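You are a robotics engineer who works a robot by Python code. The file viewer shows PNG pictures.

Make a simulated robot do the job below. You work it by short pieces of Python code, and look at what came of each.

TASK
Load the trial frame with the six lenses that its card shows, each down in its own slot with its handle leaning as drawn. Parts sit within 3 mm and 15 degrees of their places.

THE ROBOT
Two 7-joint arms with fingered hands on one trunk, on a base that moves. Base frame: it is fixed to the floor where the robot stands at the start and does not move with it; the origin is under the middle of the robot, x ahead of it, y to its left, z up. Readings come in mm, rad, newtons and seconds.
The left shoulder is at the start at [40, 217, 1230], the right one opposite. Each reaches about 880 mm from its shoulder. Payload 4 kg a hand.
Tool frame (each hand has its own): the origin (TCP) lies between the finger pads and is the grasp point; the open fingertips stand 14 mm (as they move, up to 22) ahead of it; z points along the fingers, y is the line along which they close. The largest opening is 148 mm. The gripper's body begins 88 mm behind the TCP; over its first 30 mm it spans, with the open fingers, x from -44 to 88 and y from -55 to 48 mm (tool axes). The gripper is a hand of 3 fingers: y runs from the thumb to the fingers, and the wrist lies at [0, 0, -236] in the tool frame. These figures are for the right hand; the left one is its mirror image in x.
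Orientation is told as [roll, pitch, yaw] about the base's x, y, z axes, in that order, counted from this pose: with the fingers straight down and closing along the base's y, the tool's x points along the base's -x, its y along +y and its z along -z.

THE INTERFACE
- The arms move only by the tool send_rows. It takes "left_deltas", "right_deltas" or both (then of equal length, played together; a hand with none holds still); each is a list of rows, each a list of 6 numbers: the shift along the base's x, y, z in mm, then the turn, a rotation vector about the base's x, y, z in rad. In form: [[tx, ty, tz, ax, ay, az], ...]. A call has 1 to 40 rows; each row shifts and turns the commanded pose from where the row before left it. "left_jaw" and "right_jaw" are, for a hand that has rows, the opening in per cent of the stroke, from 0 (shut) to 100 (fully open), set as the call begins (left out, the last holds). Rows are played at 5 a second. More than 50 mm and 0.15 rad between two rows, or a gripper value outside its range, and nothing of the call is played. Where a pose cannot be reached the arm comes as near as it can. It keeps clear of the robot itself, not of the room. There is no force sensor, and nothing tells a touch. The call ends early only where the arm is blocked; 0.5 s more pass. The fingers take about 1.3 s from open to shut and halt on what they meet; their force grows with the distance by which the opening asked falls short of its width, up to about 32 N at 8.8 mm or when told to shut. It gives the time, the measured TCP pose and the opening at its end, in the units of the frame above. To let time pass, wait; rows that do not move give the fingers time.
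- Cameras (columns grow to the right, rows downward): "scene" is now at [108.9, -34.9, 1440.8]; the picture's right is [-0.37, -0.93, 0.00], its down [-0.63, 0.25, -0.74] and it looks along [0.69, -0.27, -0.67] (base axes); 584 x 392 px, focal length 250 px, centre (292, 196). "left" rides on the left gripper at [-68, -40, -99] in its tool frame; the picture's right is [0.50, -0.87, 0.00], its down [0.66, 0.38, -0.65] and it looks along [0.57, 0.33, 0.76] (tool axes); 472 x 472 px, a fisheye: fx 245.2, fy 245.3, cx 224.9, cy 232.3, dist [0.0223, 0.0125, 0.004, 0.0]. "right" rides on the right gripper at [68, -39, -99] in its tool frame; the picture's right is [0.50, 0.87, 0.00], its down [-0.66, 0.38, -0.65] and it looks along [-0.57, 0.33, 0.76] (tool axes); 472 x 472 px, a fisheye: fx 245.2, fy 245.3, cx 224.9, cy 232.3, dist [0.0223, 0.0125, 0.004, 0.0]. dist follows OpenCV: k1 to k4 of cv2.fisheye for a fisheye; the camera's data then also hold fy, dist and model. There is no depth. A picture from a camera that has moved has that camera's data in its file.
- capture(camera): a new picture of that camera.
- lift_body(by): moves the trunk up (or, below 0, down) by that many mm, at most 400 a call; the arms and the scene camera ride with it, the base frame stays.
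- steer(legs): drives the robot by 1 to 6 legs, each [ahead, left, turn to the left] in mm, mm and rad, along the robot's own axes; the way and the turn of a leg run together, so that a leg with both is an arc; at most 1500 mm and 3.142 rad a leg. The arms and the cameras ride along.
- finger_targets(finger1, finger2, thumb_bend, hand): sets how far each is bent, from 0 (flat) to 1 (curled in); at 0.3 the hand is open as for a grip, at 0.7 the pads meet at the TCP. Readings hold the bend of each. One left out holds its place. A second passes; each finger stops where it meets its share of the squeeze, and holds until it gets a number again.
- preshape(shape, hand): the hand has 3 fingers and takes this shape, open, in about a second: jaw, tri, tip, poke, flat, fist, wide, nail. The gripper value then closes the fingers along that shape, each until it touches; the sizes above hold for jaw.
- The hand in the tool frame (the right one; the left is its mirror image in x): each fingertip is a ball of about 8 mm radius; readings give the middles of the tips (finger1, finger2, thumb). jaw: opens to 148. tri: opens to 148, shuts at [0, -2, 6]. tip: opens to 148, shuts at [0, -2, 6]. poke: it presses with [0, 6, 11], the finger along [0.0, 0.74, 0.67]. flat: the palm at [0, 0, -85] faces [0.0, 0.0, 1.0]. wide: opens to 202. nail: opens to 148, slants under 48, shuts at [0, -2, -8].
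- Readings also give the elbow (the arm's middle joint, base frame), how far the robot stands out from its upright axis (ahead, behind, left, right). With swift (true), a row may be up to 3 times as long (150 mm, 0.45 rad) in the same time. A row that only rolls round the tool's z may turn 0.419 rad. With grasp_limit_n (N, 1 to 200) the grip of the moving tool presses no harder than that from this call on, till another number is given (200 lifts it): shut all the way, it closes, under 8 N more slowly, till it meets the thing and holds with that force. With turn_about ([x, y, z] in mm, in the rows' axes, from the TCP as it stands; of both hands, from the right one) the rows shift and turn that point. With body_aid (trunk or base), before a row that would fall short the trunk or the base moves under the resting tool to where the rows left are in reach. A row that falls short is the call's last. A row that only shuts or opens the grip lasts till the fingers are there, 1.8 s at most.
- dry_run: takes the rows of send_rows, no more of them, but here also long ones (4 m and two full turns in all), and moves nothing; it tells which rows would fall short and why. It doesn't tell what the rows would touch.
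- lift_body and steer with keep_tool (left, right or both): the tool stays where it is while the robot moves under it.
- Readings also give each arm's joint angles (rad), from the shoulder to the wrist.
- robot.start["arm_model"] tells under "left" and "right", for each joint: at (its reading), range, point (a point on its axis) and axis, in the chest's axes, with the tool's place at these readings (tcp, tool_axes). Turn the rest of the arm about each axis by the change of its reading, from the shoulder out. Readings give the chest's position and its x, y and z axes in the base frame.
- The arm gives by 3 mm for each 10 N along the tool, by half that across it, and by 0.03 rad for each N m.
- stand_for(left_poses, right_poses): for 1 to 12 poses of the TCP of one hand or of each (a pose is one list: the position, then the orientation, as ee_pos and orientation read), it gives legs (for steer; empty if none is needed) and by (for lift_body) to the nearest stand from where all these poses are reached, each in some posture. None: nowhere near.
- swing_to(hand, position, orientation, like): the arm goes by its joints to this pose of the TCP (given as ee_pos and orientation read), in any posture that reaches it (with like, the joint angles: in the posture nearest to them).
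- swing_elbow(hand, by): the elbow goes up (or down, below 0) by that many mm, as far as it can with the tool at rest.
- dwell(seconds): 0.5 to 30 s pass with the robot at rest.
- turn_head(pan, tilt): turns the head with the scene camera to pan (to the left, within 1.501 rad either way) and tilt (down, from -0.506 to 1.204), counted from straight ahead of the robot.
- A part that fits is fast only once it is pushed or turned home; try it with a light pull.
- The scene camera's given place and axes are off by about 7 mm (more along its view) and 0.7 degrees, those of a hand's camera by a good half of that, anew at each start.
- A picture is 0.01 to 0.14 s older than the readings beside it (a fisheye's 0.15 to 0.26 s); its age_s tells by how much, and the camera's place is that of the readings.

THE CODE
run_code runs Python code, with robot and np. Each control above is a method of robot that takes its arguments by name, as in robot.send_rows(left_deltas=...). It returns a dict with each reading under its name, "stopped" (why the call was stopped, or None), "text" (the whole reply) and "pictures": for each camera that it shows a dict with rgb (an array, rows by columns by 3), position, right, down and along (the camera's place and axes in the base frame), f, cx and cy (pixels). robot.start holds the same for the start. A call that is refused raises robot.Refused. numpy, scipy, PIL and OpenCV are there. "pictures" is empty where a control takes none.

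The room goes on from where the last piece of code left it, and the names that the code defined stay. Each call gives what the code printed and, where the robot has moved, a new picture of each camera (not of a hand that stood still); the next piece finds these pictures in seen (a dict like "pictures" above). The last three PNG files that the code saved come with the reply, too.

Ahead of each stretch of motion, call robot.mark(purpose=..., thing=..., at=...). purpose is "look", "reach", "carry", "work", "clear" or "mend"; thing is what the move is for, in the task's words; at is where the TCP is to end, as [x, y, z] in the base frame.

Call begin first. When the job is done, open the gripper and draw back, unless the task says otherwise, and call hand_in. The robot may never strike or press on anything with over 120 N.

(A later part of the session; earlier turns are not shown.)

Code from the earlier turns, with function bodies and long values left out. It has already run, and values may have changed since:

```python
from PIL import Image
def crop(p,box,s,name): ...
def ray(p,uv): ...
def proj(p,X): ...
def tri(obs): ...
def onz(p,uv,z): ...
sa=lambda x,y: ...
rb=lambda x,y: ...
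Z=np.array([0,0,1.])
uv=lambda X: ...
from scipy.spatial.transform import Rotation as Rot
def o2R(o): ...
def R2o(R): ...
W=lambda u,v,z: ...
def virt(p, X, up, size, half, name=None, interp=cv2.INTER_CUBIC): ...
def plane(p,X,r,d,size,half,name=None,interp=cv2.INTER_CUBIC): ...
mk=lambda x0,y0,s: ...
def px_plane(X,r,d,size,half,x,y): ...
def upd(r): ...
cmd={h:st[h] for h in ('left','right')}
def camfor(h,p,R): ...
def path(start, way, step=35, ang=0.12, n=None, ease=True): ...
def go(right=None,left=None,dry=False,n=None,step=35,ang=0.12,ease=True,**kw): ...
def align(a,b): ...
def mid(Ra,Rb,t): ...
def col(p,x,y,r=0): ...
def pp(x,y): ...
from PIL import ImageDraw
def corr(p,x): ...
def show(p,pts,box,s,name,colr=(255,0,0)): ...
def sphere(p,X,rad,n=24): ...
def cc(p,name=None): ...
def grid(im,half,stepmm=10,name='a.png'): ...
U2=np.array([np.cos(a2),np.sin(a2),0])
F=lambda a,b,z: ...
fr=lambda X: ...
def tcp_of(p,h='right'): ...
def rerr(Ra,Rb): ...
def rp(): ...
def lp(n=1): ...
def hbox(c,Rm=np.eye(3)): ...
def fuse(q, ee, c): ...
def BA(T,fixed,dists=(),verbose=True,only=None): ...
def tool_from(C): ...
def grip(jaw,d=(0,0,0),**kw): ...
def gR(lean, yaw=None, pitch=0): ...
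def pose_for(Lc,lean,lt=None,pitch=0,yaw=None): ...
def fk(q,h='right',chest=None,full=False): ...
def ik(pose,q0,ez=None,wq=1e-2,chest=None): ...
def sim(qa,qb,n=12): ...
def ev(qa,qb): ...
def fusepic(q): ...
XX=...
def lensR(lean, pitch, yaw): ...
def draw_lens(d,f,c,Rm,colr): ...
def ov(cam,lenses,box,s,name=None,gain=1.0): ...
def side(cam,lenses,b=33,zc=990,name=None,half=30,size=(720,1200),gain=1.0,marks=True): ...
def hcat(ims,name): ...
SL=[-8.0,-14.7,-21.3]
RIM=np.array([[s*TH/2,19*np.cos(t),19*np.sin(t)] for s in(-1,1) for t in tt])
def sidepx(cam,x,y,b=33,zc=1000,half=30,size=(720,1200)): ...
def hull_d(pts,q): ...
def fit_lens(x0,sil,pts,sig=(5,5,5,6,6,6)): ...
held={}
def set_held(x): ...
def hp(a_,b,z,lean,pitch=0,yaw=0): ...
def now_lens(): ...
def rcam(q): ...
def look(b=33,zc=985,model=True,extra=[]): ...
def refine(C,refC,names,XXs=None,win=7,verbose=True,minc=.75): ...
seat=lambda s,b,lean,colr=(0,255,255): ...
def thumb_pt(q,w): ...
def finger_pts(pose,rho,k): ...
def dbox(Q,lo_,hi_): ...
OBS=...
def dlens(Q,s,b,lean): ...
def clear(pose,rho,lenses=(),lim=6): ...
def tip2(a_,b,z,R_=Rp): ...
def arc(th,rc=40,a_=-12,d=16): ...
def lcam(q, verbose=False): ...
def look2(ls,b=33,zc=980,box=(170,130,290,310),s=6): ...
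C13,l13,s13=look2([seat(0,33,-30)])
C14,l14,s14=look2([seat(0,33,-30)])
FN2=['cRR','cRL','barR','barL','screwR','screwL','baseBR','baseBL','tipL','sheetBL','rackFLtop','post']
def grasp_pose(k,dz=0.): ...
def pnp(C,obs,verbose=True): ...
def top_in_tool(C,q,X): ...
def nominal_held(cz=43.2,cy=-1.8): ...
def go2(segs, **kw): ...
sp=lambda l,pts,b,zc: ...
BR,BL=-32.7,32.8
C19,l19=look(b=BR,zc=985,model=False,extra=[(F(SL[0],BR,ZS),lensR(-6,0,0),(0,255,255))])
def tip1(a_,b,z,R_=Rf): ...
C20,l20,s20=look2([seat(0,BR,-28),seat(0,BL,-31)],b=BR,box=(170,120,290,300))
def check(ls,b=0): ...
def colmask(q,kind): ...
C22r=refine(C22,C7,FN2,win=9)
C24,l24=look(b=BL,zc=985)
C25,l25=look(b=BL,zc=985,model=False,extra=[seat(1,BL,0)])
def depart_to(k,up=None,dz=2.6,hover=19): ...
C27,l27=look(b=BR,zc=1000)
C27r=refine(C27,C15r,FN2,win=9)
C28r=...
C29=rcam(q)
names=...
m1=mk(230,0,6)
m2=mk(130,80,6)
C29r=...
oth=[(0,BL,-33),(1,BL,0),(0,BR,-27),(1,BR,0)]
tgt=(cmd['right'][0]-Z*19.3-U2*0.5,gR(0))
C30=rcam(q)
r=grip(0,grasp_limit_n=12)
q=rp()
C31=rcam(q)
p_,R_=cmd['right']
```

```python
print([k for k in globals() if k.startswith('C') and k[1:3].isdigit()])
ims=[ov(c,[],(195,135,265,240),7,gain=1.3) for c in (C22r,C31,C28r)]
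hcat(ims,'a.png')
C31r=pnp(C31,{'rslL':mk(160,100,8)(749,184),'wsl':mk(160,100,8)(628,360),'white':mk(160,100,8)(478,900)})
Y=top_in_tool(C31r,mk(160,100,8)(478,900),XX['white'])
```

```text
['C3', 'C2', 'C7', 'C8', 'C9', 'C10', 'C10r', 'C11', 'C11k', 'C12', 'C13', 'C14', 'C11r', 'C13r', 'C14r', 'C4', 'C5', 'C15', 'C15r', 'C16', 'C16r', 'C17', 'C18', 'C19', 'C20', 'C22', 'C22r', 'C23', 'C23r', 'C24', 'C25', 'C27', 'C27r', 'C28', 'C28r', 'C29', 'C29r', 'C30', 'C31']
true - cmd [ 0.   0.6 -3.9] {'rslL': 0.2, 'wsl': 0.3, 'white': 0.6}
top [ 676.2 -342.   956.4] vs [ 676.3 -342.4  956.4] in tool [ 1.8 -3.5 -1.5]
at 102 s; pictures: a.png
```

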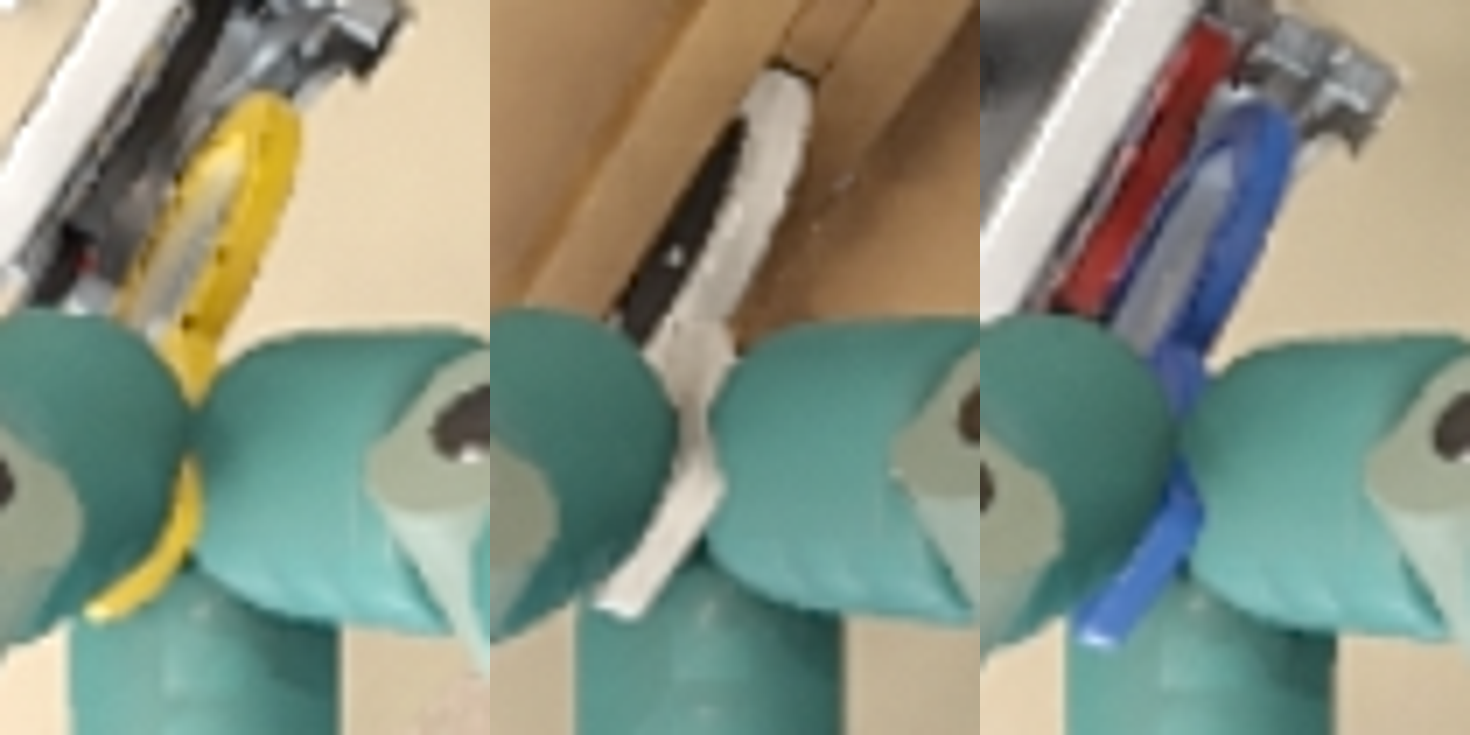

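```python
r=robot.capture(camera='right');print(r['right_finger_gap'],r['right_fingertips'],r['right_bend']);print(r['text'][:1500])
C32=rcam(r['pictures']['right']) if 'cam' in r['pictures']['right'] else rcam(rp())
hcat([ov(c,[],(165,135,295,260),5,gain=1.2) for c in (C22r,C32)],'a.png')
```

```text
Traceback (most recent call last):
  File "code90", line 1, in <module>
    r=robot.capture(camera='right');print(r['right_finger_gap'],r['right_fingertips'],r['right_bend']);print(r['text'][:1500])
                                          ~^^^^^^^^^^^^^^^^^^^^
KeyError: 'right_finger_gap'
at 102 s; pictures: none, as the robot has not moved
```

```python
print(r.keys());print(r['text'][:1500])
C32=rcam(rp())
hcat([ov(c,[],(165,135,295,260),5,gain=1.2) for c in (C22r,C32)],'a.png')
print(np.abs(C32['rgb'].astype(int)-C31['rgb']).mean())
```

```text
dict_keys(['stopped', 'text', 'taken', 'pictures'])
taken
9.262690917360912
at 102 s; pictures: a.png
```

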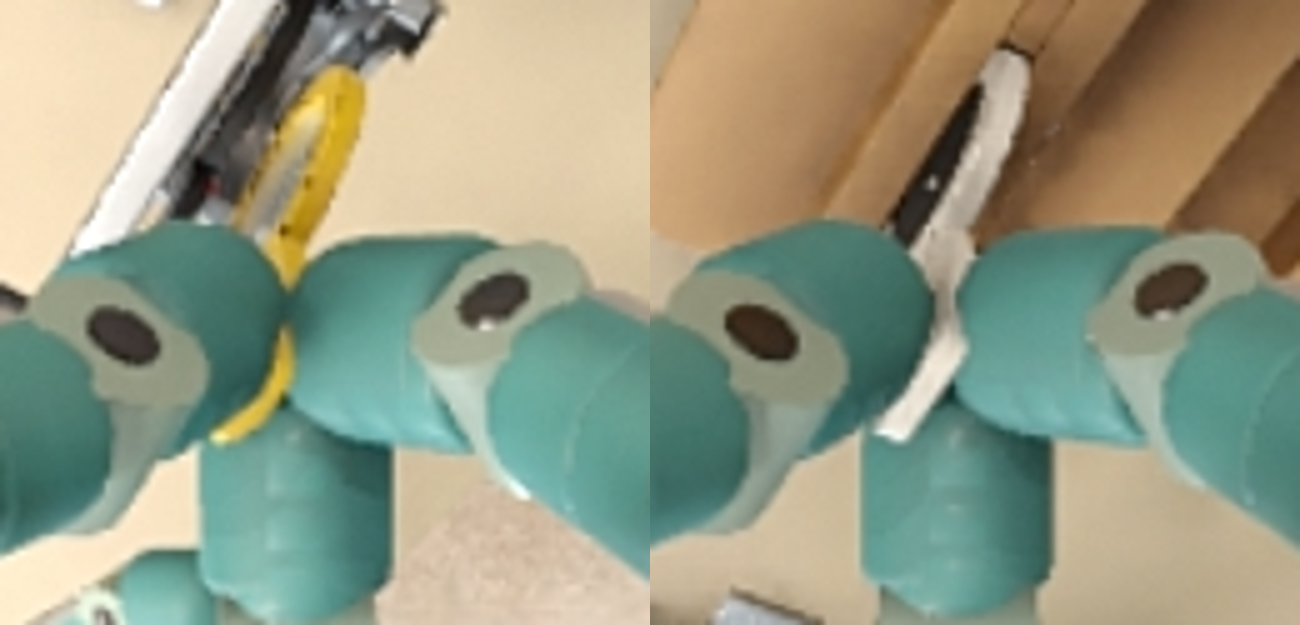

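```python
hcat([ov(c,[],(190,135,270,245),4,gain=1.2) for c in (C13,C14,C19,C20)],'a.png')
hcat([ov(c,[],(190,135,270,245),4,gain=1.2) for c in (C24,C25,C27,C32)],'b.png')
```

```text
at 102 s; pictures: a.png, b.png
```

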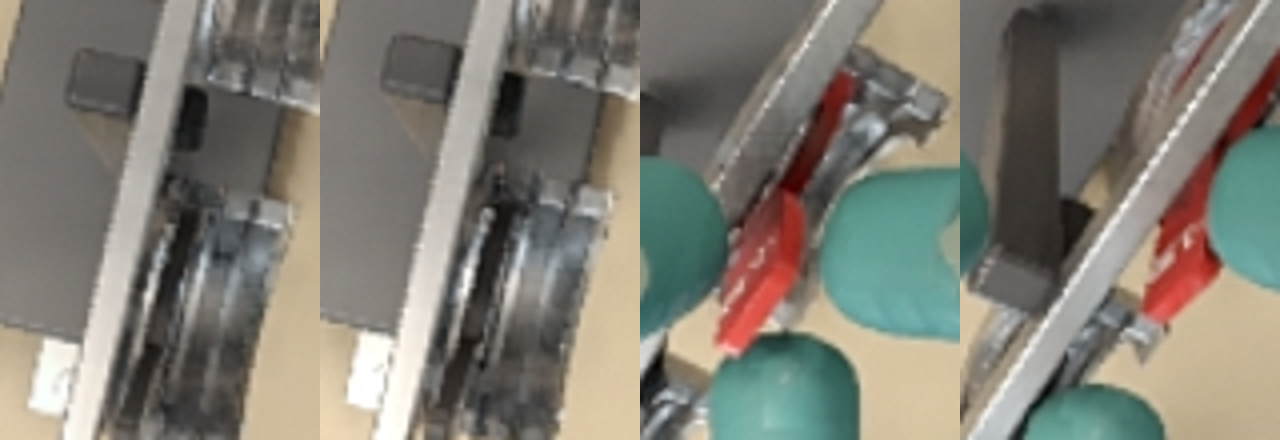

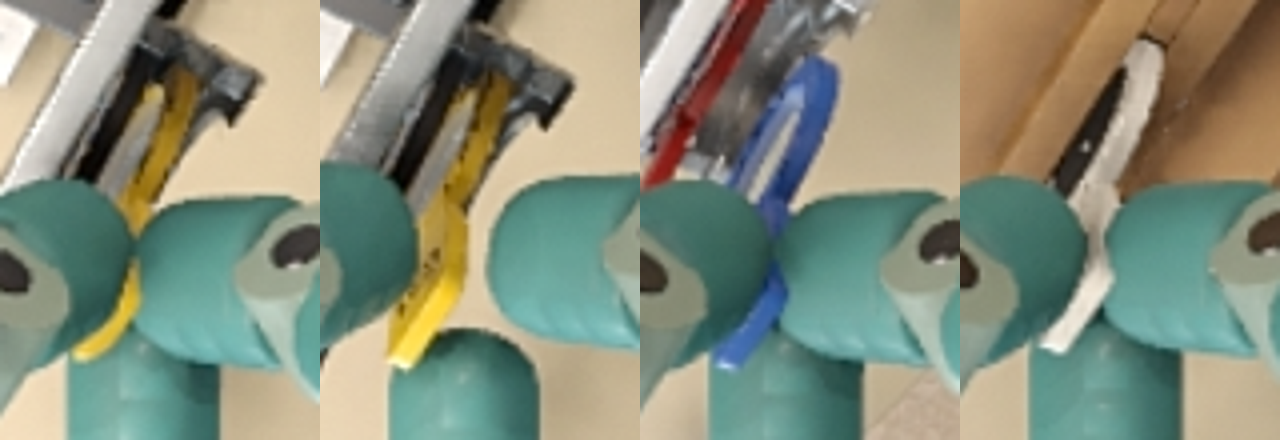

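```python
nominal_held(46,-1.5);held['R']=gR(0).T@lensR(0,2.5,-1)
robot.mark(purpose='carry',thing='white lens',at=[float(x) for x in hp(SL[2],BL,963,30)[0]])
r=go(right=[(cmd['right'][0]+Z*12,gR(0))],step=6);print(r['right_fingertips'],r['right_bend'])
C33=rcam(rp())
hcat([ov(c,[],(190,135,270,245),7,gain=1.2) for c in (C32,C33)],'a.png')
```

```text
right n 4 at [ 672.2 -340.1  971.1] err [-0.6  0.7  0.4] rot err deg [ 0.    0.17 -0.12] gap 4.0
[[6.8, 4.2, 4.2], [-5.8, 4.0, 5.8], [0.2, -9.7, 6.0]] [0.71, 0.71, 0.69]
at 103 s; pictures: scene, right, a.png
```

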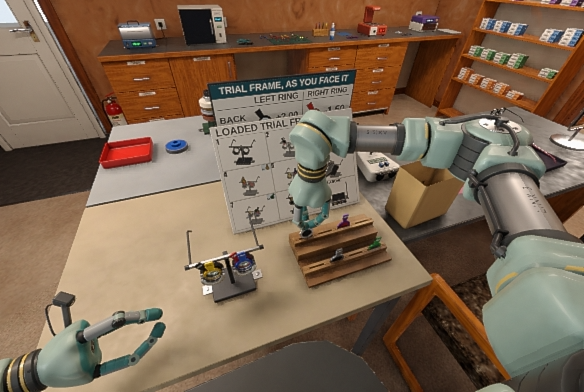

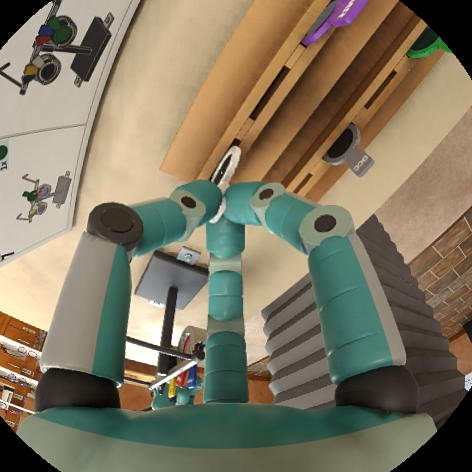

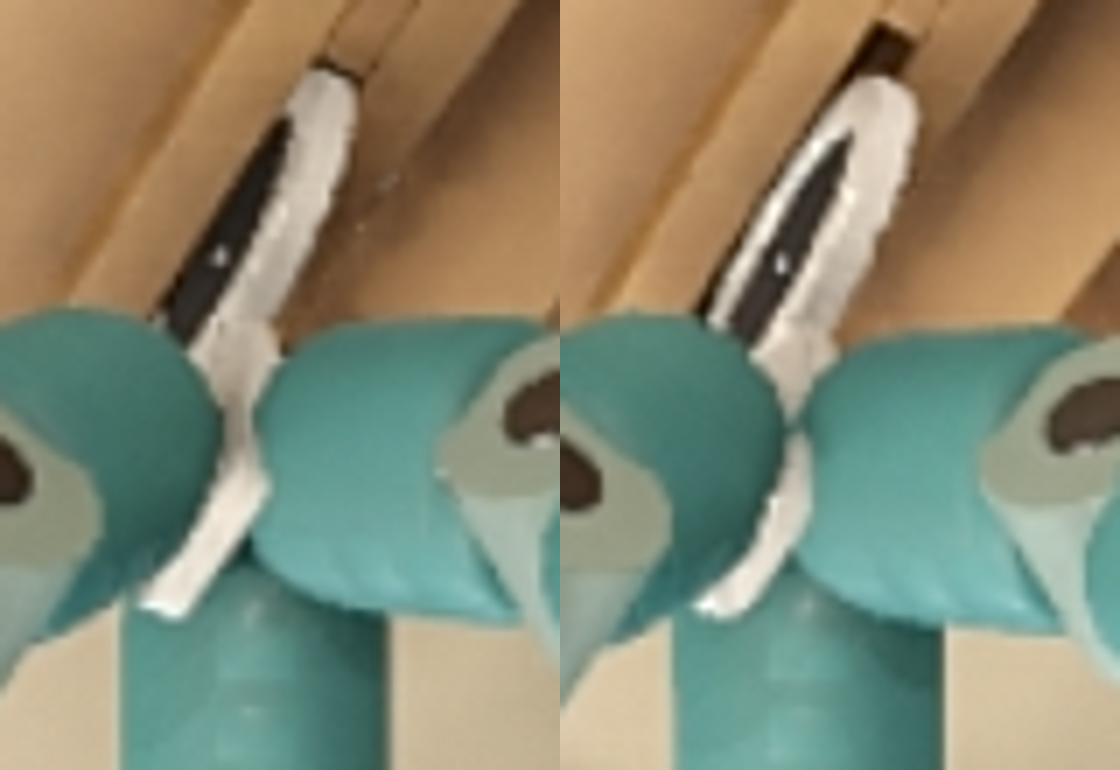

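```python
p0=cmd['right'][0]
way=[(p0+Z*26,gR(0)),hp(5,-150,990,8),hp(-32,-70,1000,20),hp(-31,10,999,29),hp(-23,BL,990,31)]
rows=path(cmd['right'],way[:1],step=11,ease=False)+path(way[0],way[1:],step=30)
print(len(rows),robot.dry_run(right_deltas=rows)['text'])
# check clearance along the way (fingers and the held lens against frame and handles)
p_,R_=cmd['right'];worst={}
for rw in rows:
    p_=p_+np.array(rw[:3]);R_=Rot.from_rotvec(rw[3:]).as_matrix()@R_
    for k,v in clear((p_,R_),10.2,oth,lim=15).items(): worst[k]=min(v,worst.get(k,99))
    c_=p_+R_@held['c'];Q=np.array([fr(x) for x in c_+RIM@(R_@held['R']).T])
    for n,(l_,h_) in OBS.items():
        d=dbox(Q,l_,h_).min()
        if d<15: worst['lens-'+n]=min(round(d,1),worst.get('lens-'+n,99))
    for L in oth:
        d=dlens(Q,*L).min()
        if d<15: worst['lens-'+str(L)]=min(round(d,1),worst.get('lens-'+str(L),99))
print(worst)
```

```text
15 every row is in reach
right fingertips at the last pose, as now bent (base frame): [[613.0, -15.0, 1022.0], [611.0, -5.0, 1028.0], [626.0, -7.0, 1024.0]]
{'lens-(1, 32.8, 0)': np.float64(5.3), 'lens-cradL': np.float64(6.0), 'th-lens1L': 13.6, 'lens-(0, 32.8, -33)': np.float64(12.0)}
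at 103 s; pictures: scene
```

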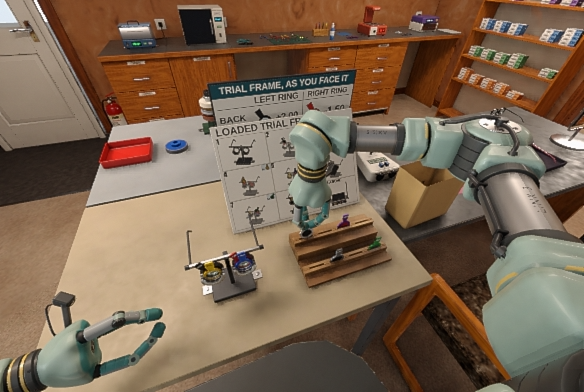

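```python
r=go2([(way[:1],11,False),(way[1:],30,True)])
C34,l34=look(b=BL,zc=990)
```

```text
n 15 at [ -26.2    9.  1029. ] err [ 0.3 -0.1 -0.3] gap 4.1 [[6.5, 2.5, 4.6], [-6.1, 2.7, 4.6], [0.2, -9.7, 6.0]]
at 107 s; pictures: scene, right, a.png, b.png
```

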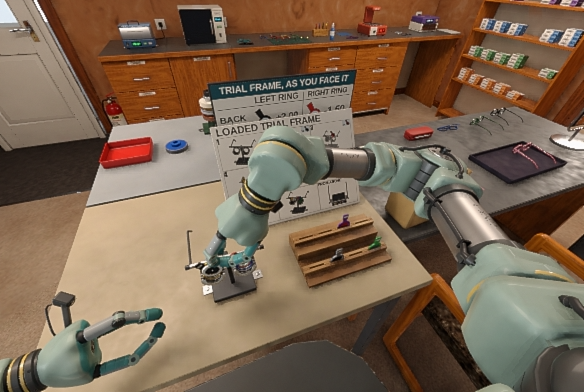

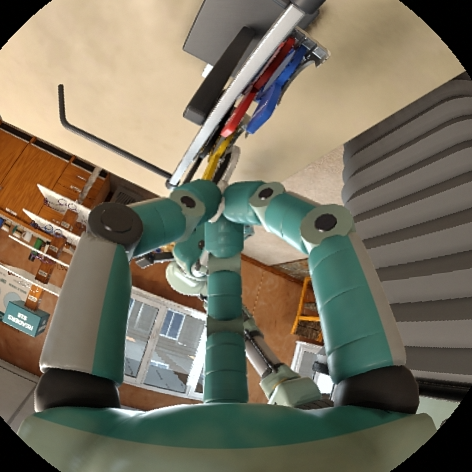

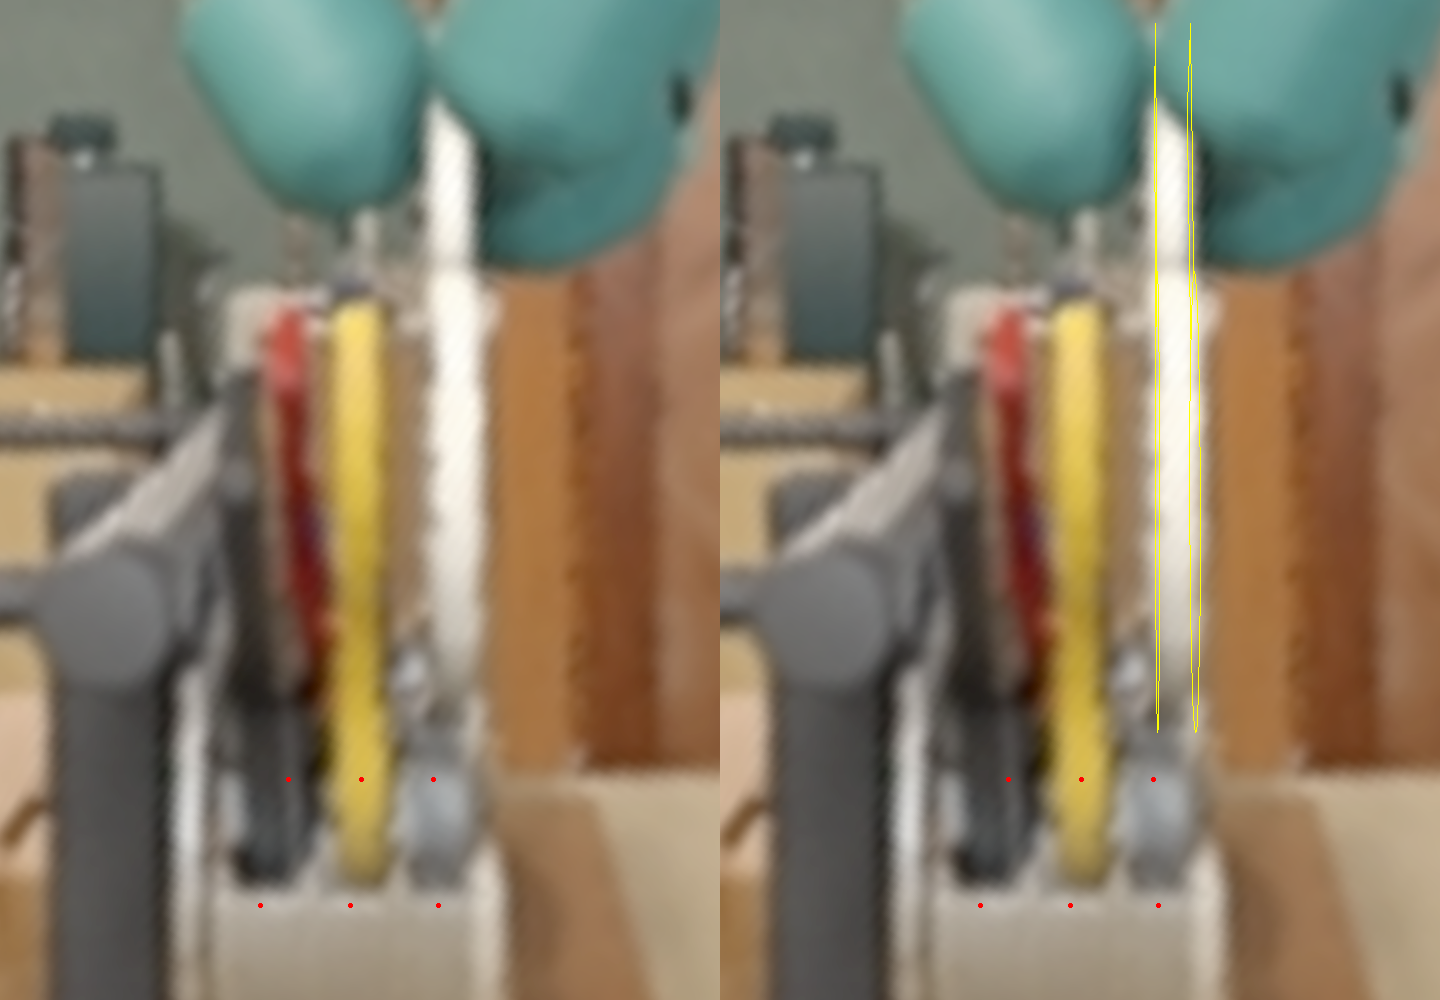

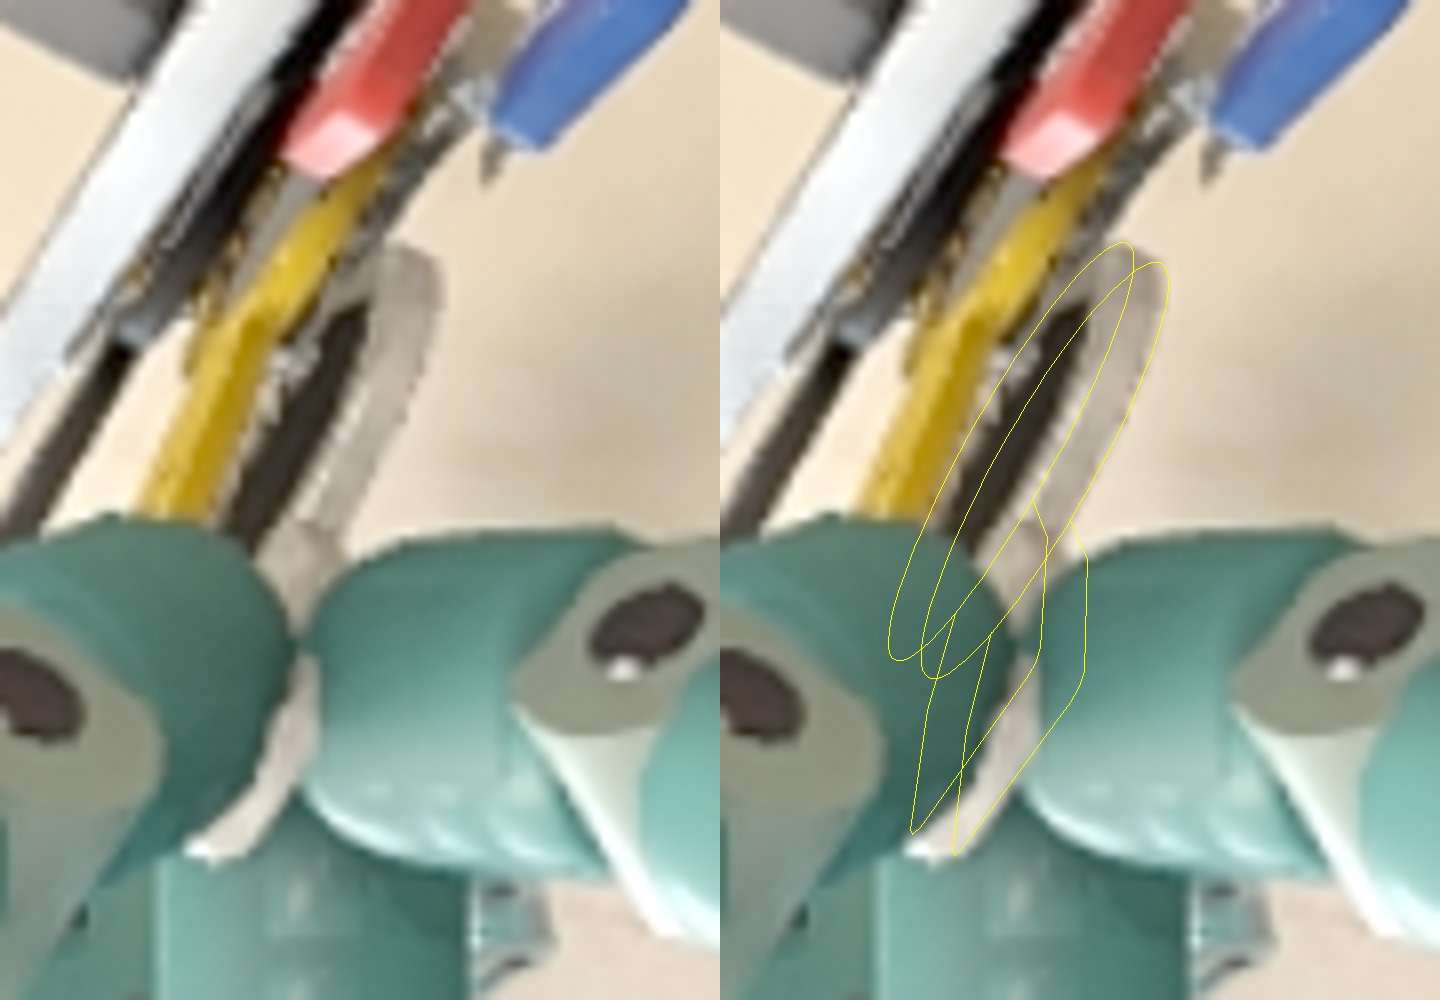

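```python
S4=[seat(0,BL,-33),seat(1,BL,0),seat(0,BR,-27),seat(1,BR,0)]
ls=S4+[(*now_lens(),(255,255,0))]
hcat([ov(C34,[],(180,0,340,200),4.5 if False else 4,gain=1.4),ov(C34,ls,(180,0,340,200),4,gain=1.4)],'a.png')
sc_=robot.capture(camera='scene')['pictures']['scene'];sc_['cam']='scene';Cs=cc(sc_)
hcat([ov(Cs,[],(180,235,270,305),8,gain=1.4),ov(Cs,ls,(180,235,270,305),8,gain=1.4)],'c.png')
C34r=refine(C34,C27r,FN2,win=9)
C34s=refine(C34,C22r,FN2,win=9)
print(FN2)
```

```text
cam shift [ 0.   0.8 -2.9] [('cRR', 0.77, np.float64(0.1)), ('screwL', 0.99, np.float64(1.3)), ('baseBL', 0.98, np.float64(0.6)), ('tipL', 0.93, np.float64(0.3))]
cam shift [2.4 0.1 1.4] [('cRR', 0.8, np.float64(0.5)), ('barR', 0.86, np.float64(6.4)), ('baseBL', 0.98, np.float64(1.7)), ('tipL', 0.83, np.float64(4.1)), ('post', 0.78, np.float64(6.3))]
['cRR', 'cRL', 'barR', 'barL', 'screwR', 'screwL', 'baseBR', 'baseBL', 'tipL', 'sheetBL', 'rackFLtop', 'post']
at 107 s; pictures: a.png, c.png
```

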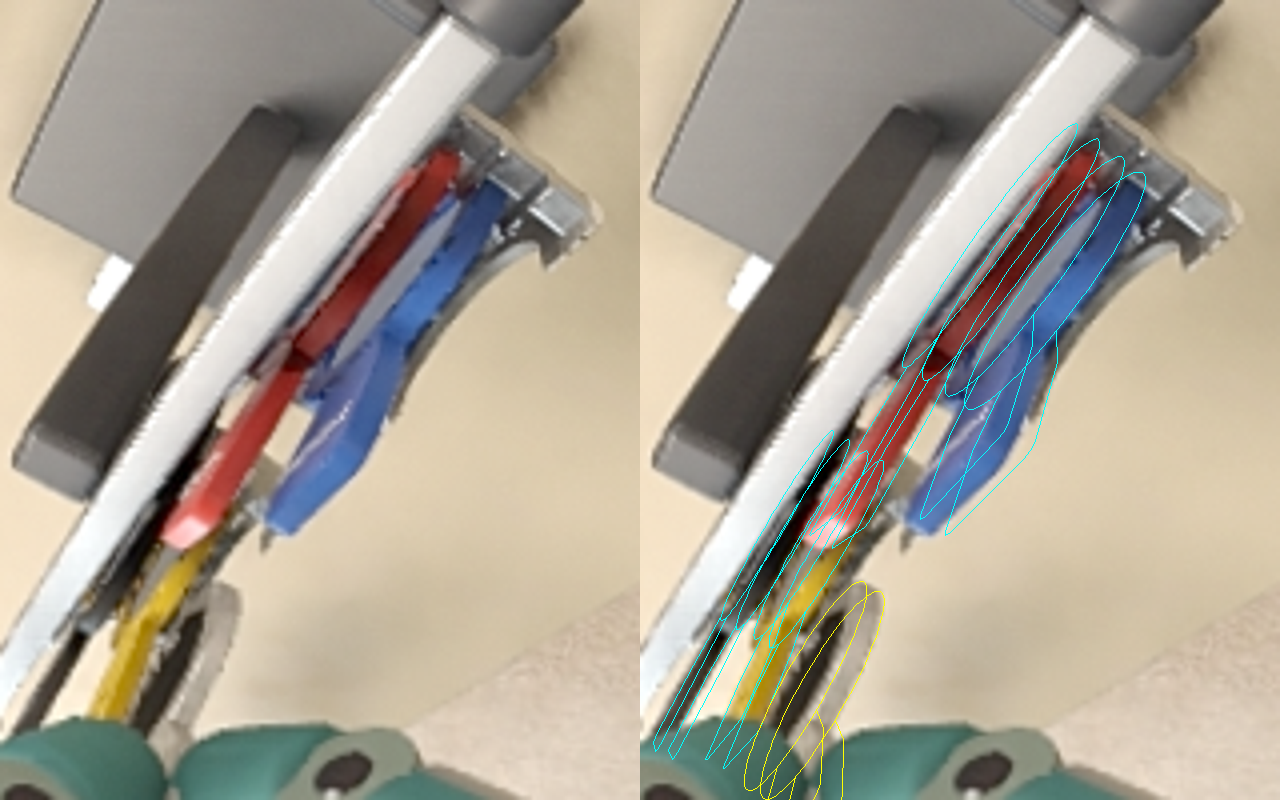

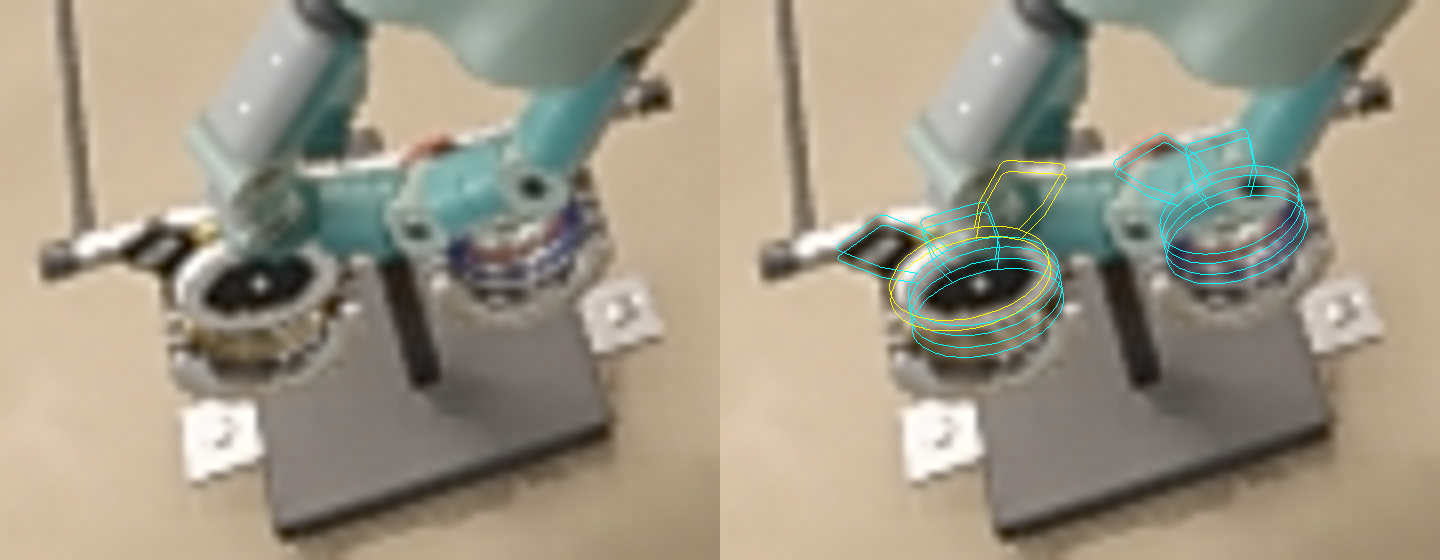

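```python
r=go(right=[hp(-21.8,BL+0.3,983,31.5),hp(-21.3,BL+0.3,973,31.5)],step=5)
C35,l35=look(b=BL,zc=985)
```

```text
right n 6 at [ 605.3 -124.2 1013.6] err [-0.4  0.1  1.5] rot err deg [ 0.06 -0.13  0.17] gap 3.4
at 109 s; pictures: scene, right, a.png, b.png
```

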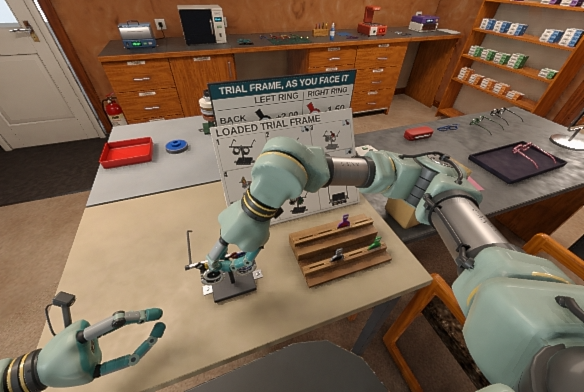

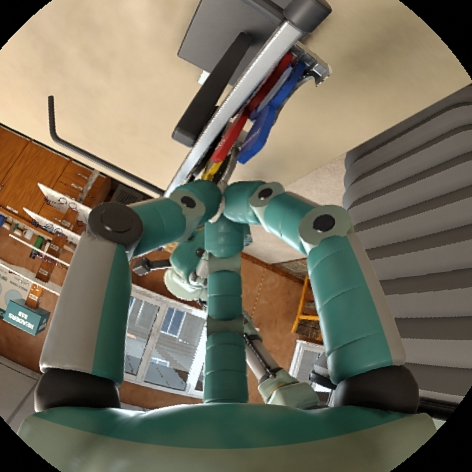

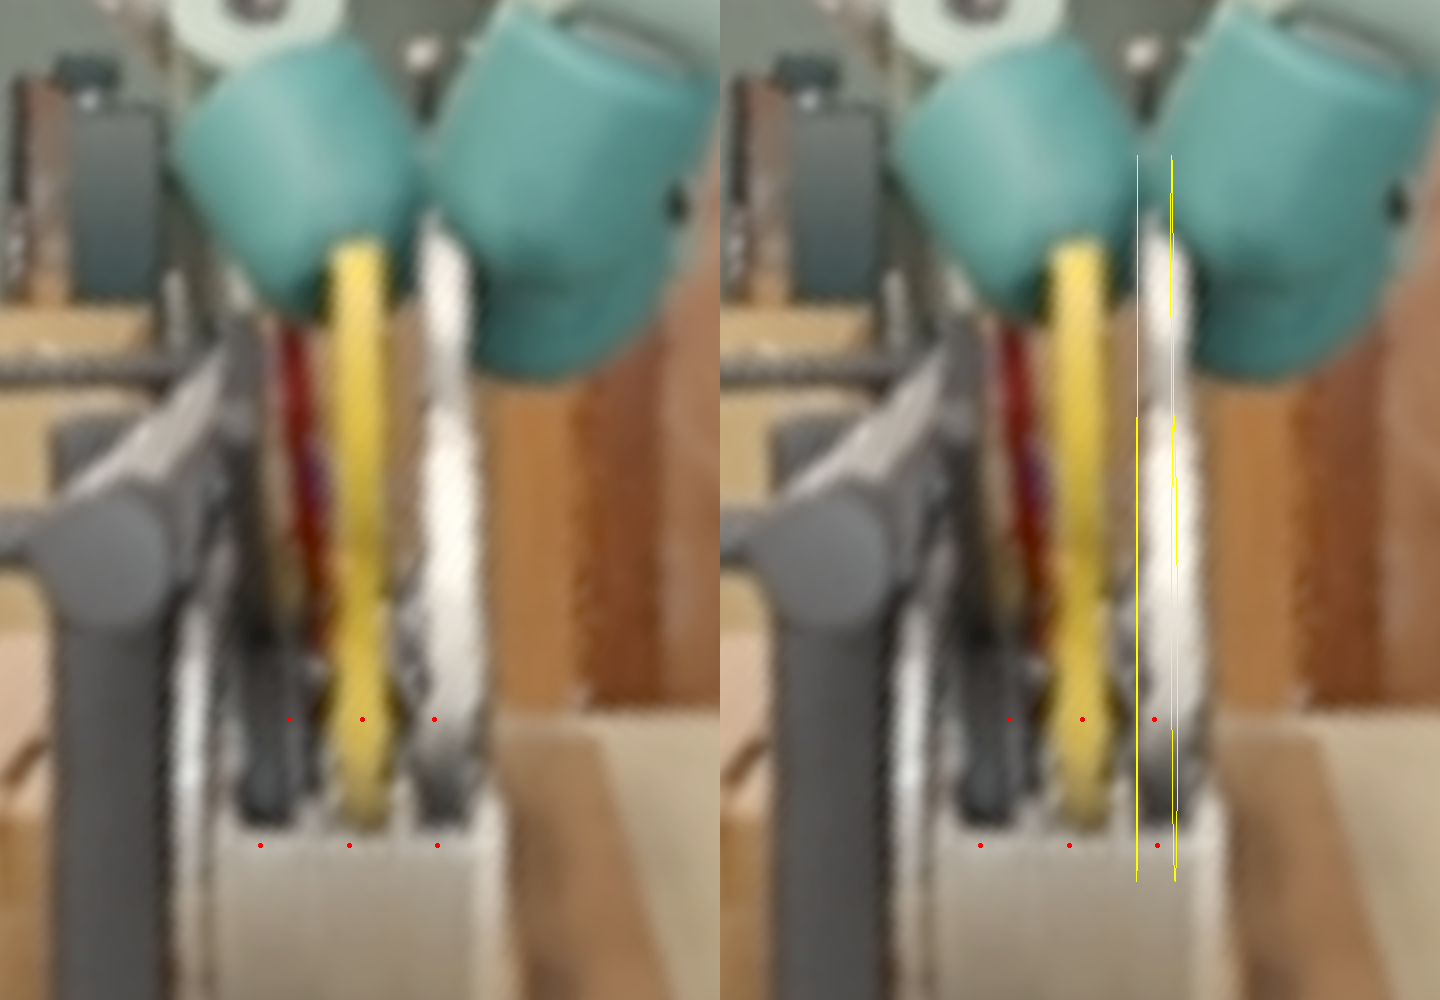

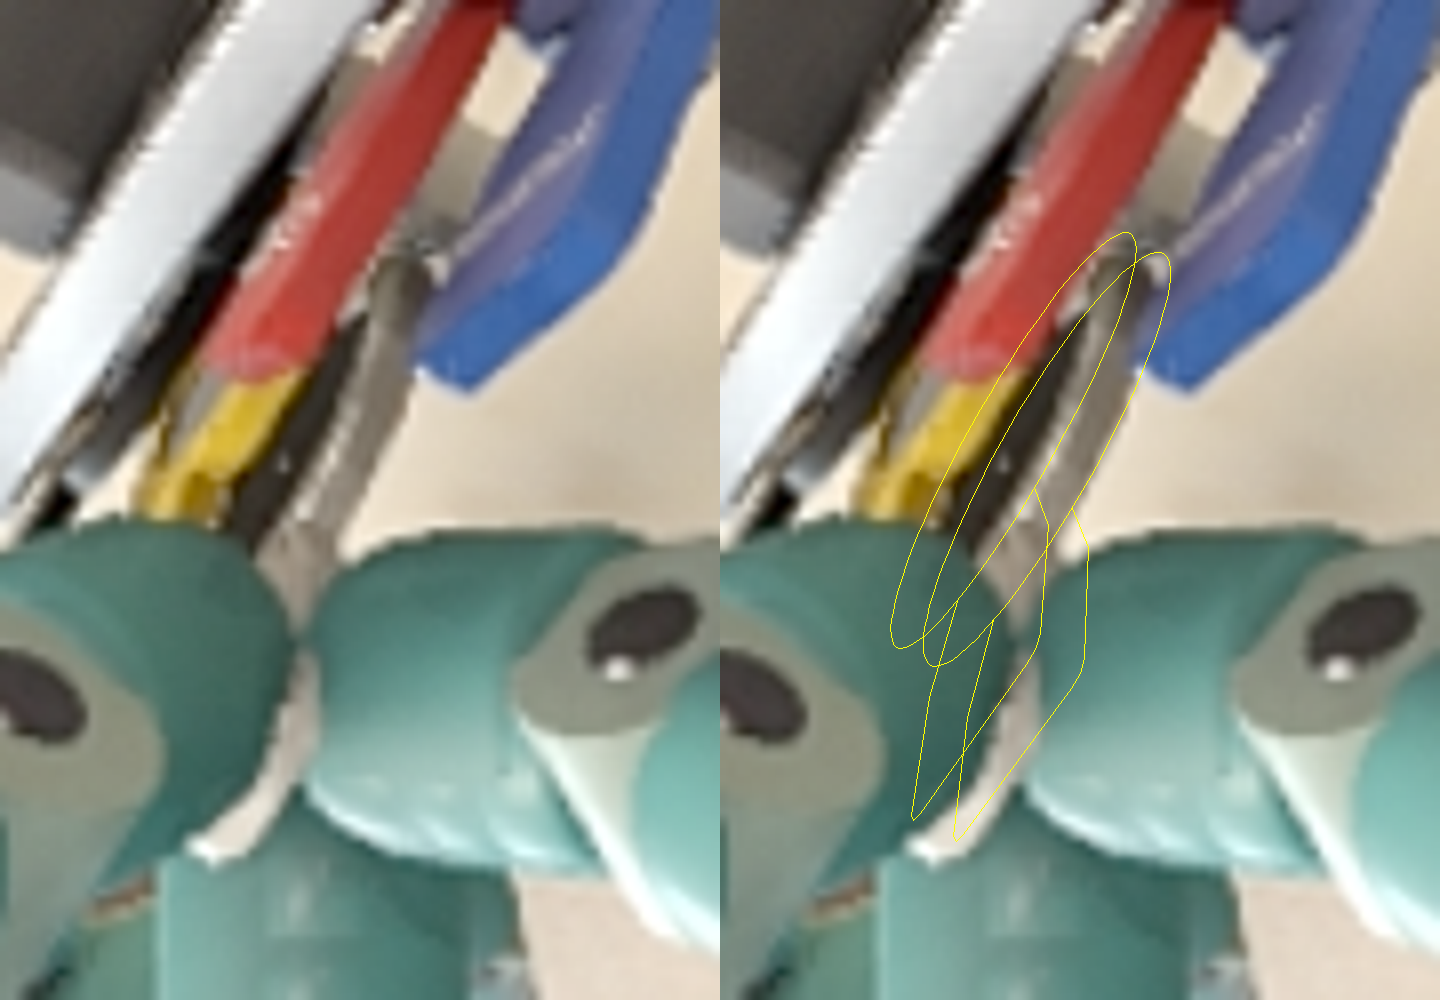

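```python
r=go(right=[hp(-20.2,BL+0.3,971,31.5),hp(-20.2,BL+0.3,967,31.5)],step=3)
C36,l36=look(b=BL,zc=985)
```

```text
right n 4 at [ 606.  -124.8 1006.7] err [-0.8 -0.5  0.6] rot err deg [ 0.06 -0.13  0.17] gap 4.0
at 110 s; pictures: scene, right, a.png, b.png
```

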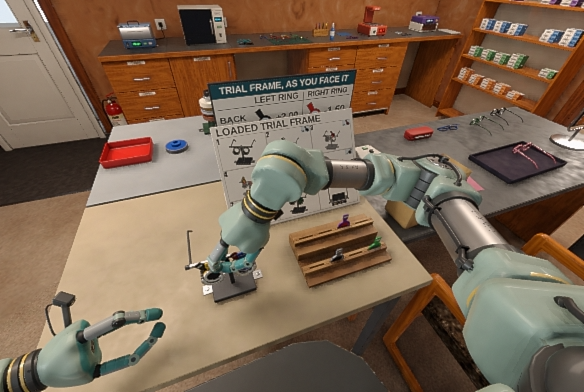

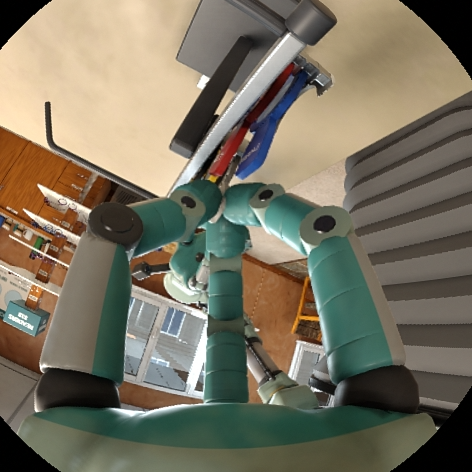

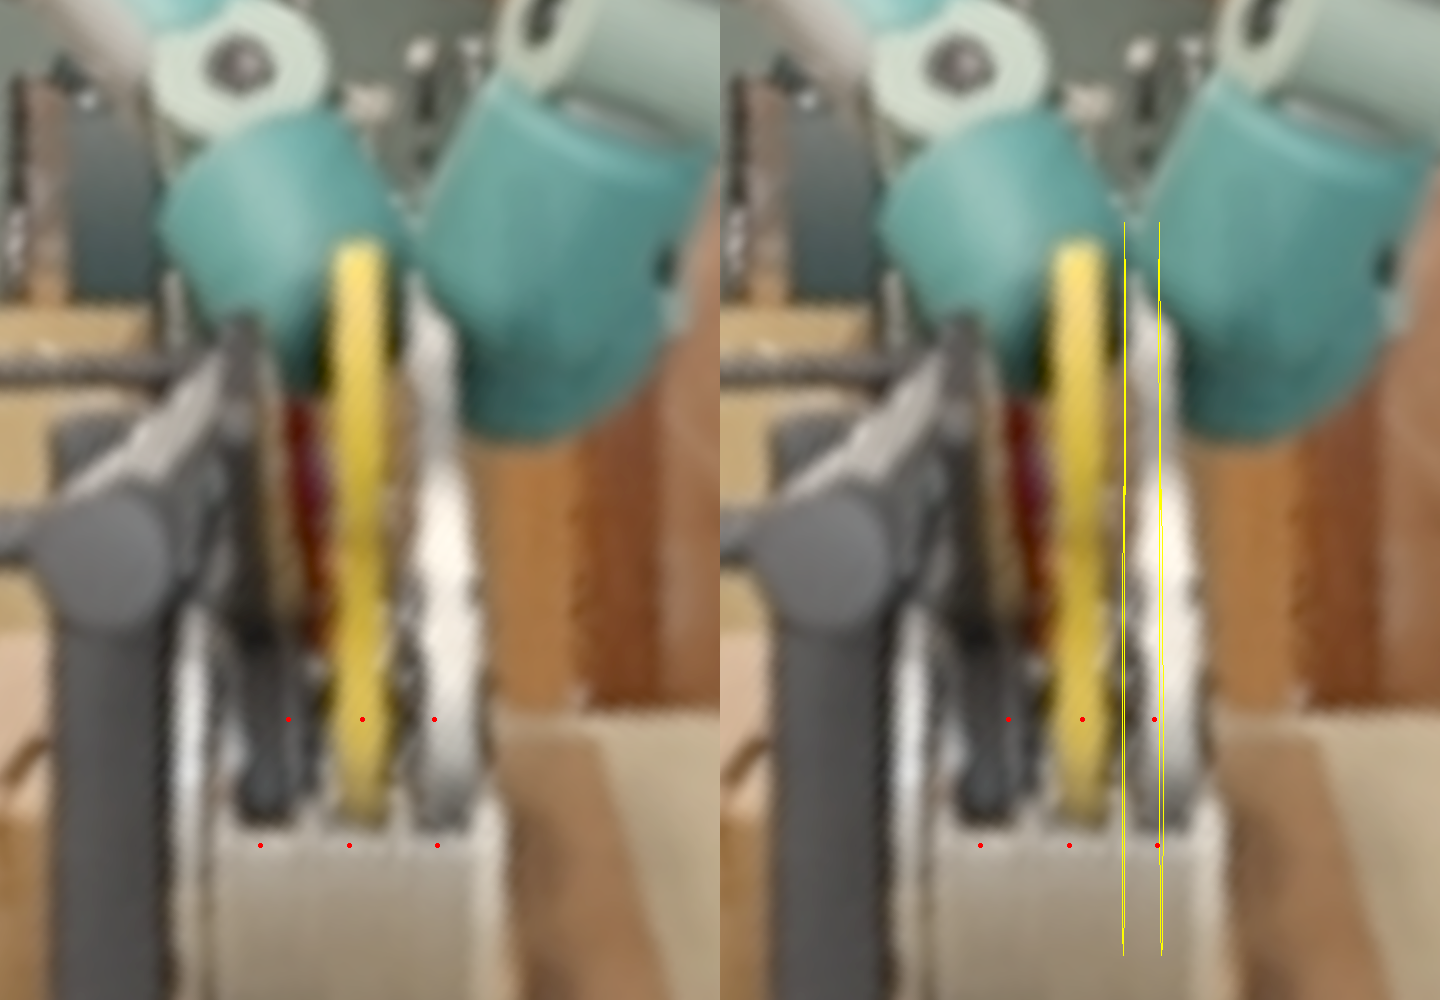

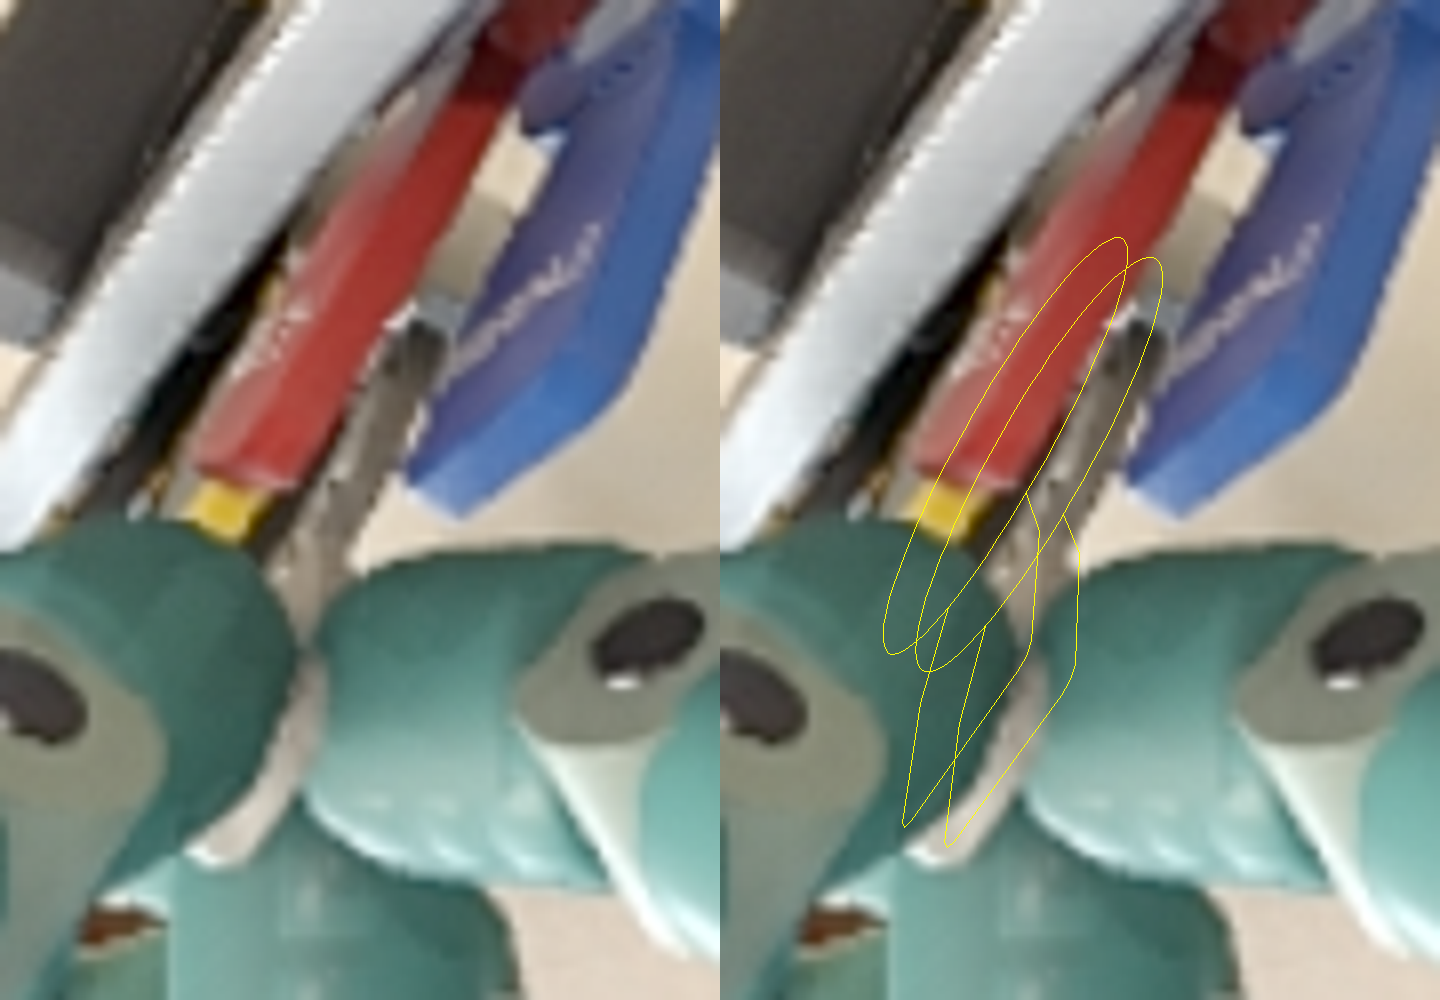

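```python
def cradle_pts(b,z=965):
    return [F(a_,bb,z) for a_ in (-24,-21.3,-18.7) for bb in (b-17,b-20,b-23)]
q=rp();C36b=rcam(q)
ims=[]
for c in (C34,C35,C36b):
    x,y=proj(c,F(-21.3,BL-20,965))[0];x=int(x);y=int(y)
    im=Image.fromarray(np.clip(255*(c['rgb']/255.)**(1/1.3),0,255).astype(np.uint8)).crop((x-20,y-20,x+20,y+25)).resize((480,540),Image.BICUBIC);d=ImageDraw.Draw(im)
    for u_ in proj(c,cradle_pts(BL)):
        X_,Y_=(u_[0]+.5-(x-20))*12,(u_[1]+.5-(y-20))*12;d.ellipse([X_-2,Y_-2,X_+2,Y_+2],fill=(255,0,0))
    ims.append(im)
hcat(ims,'a.png')
l=lcam(lp(8))
hcat([side(x,[],b=52,zc=968,half=15,gain=1.2,size=(480,720),marks=False) for x in (l34,l35,l)],'b.png')
```

```text
at 110 s; pictures: a.png, b.png
```

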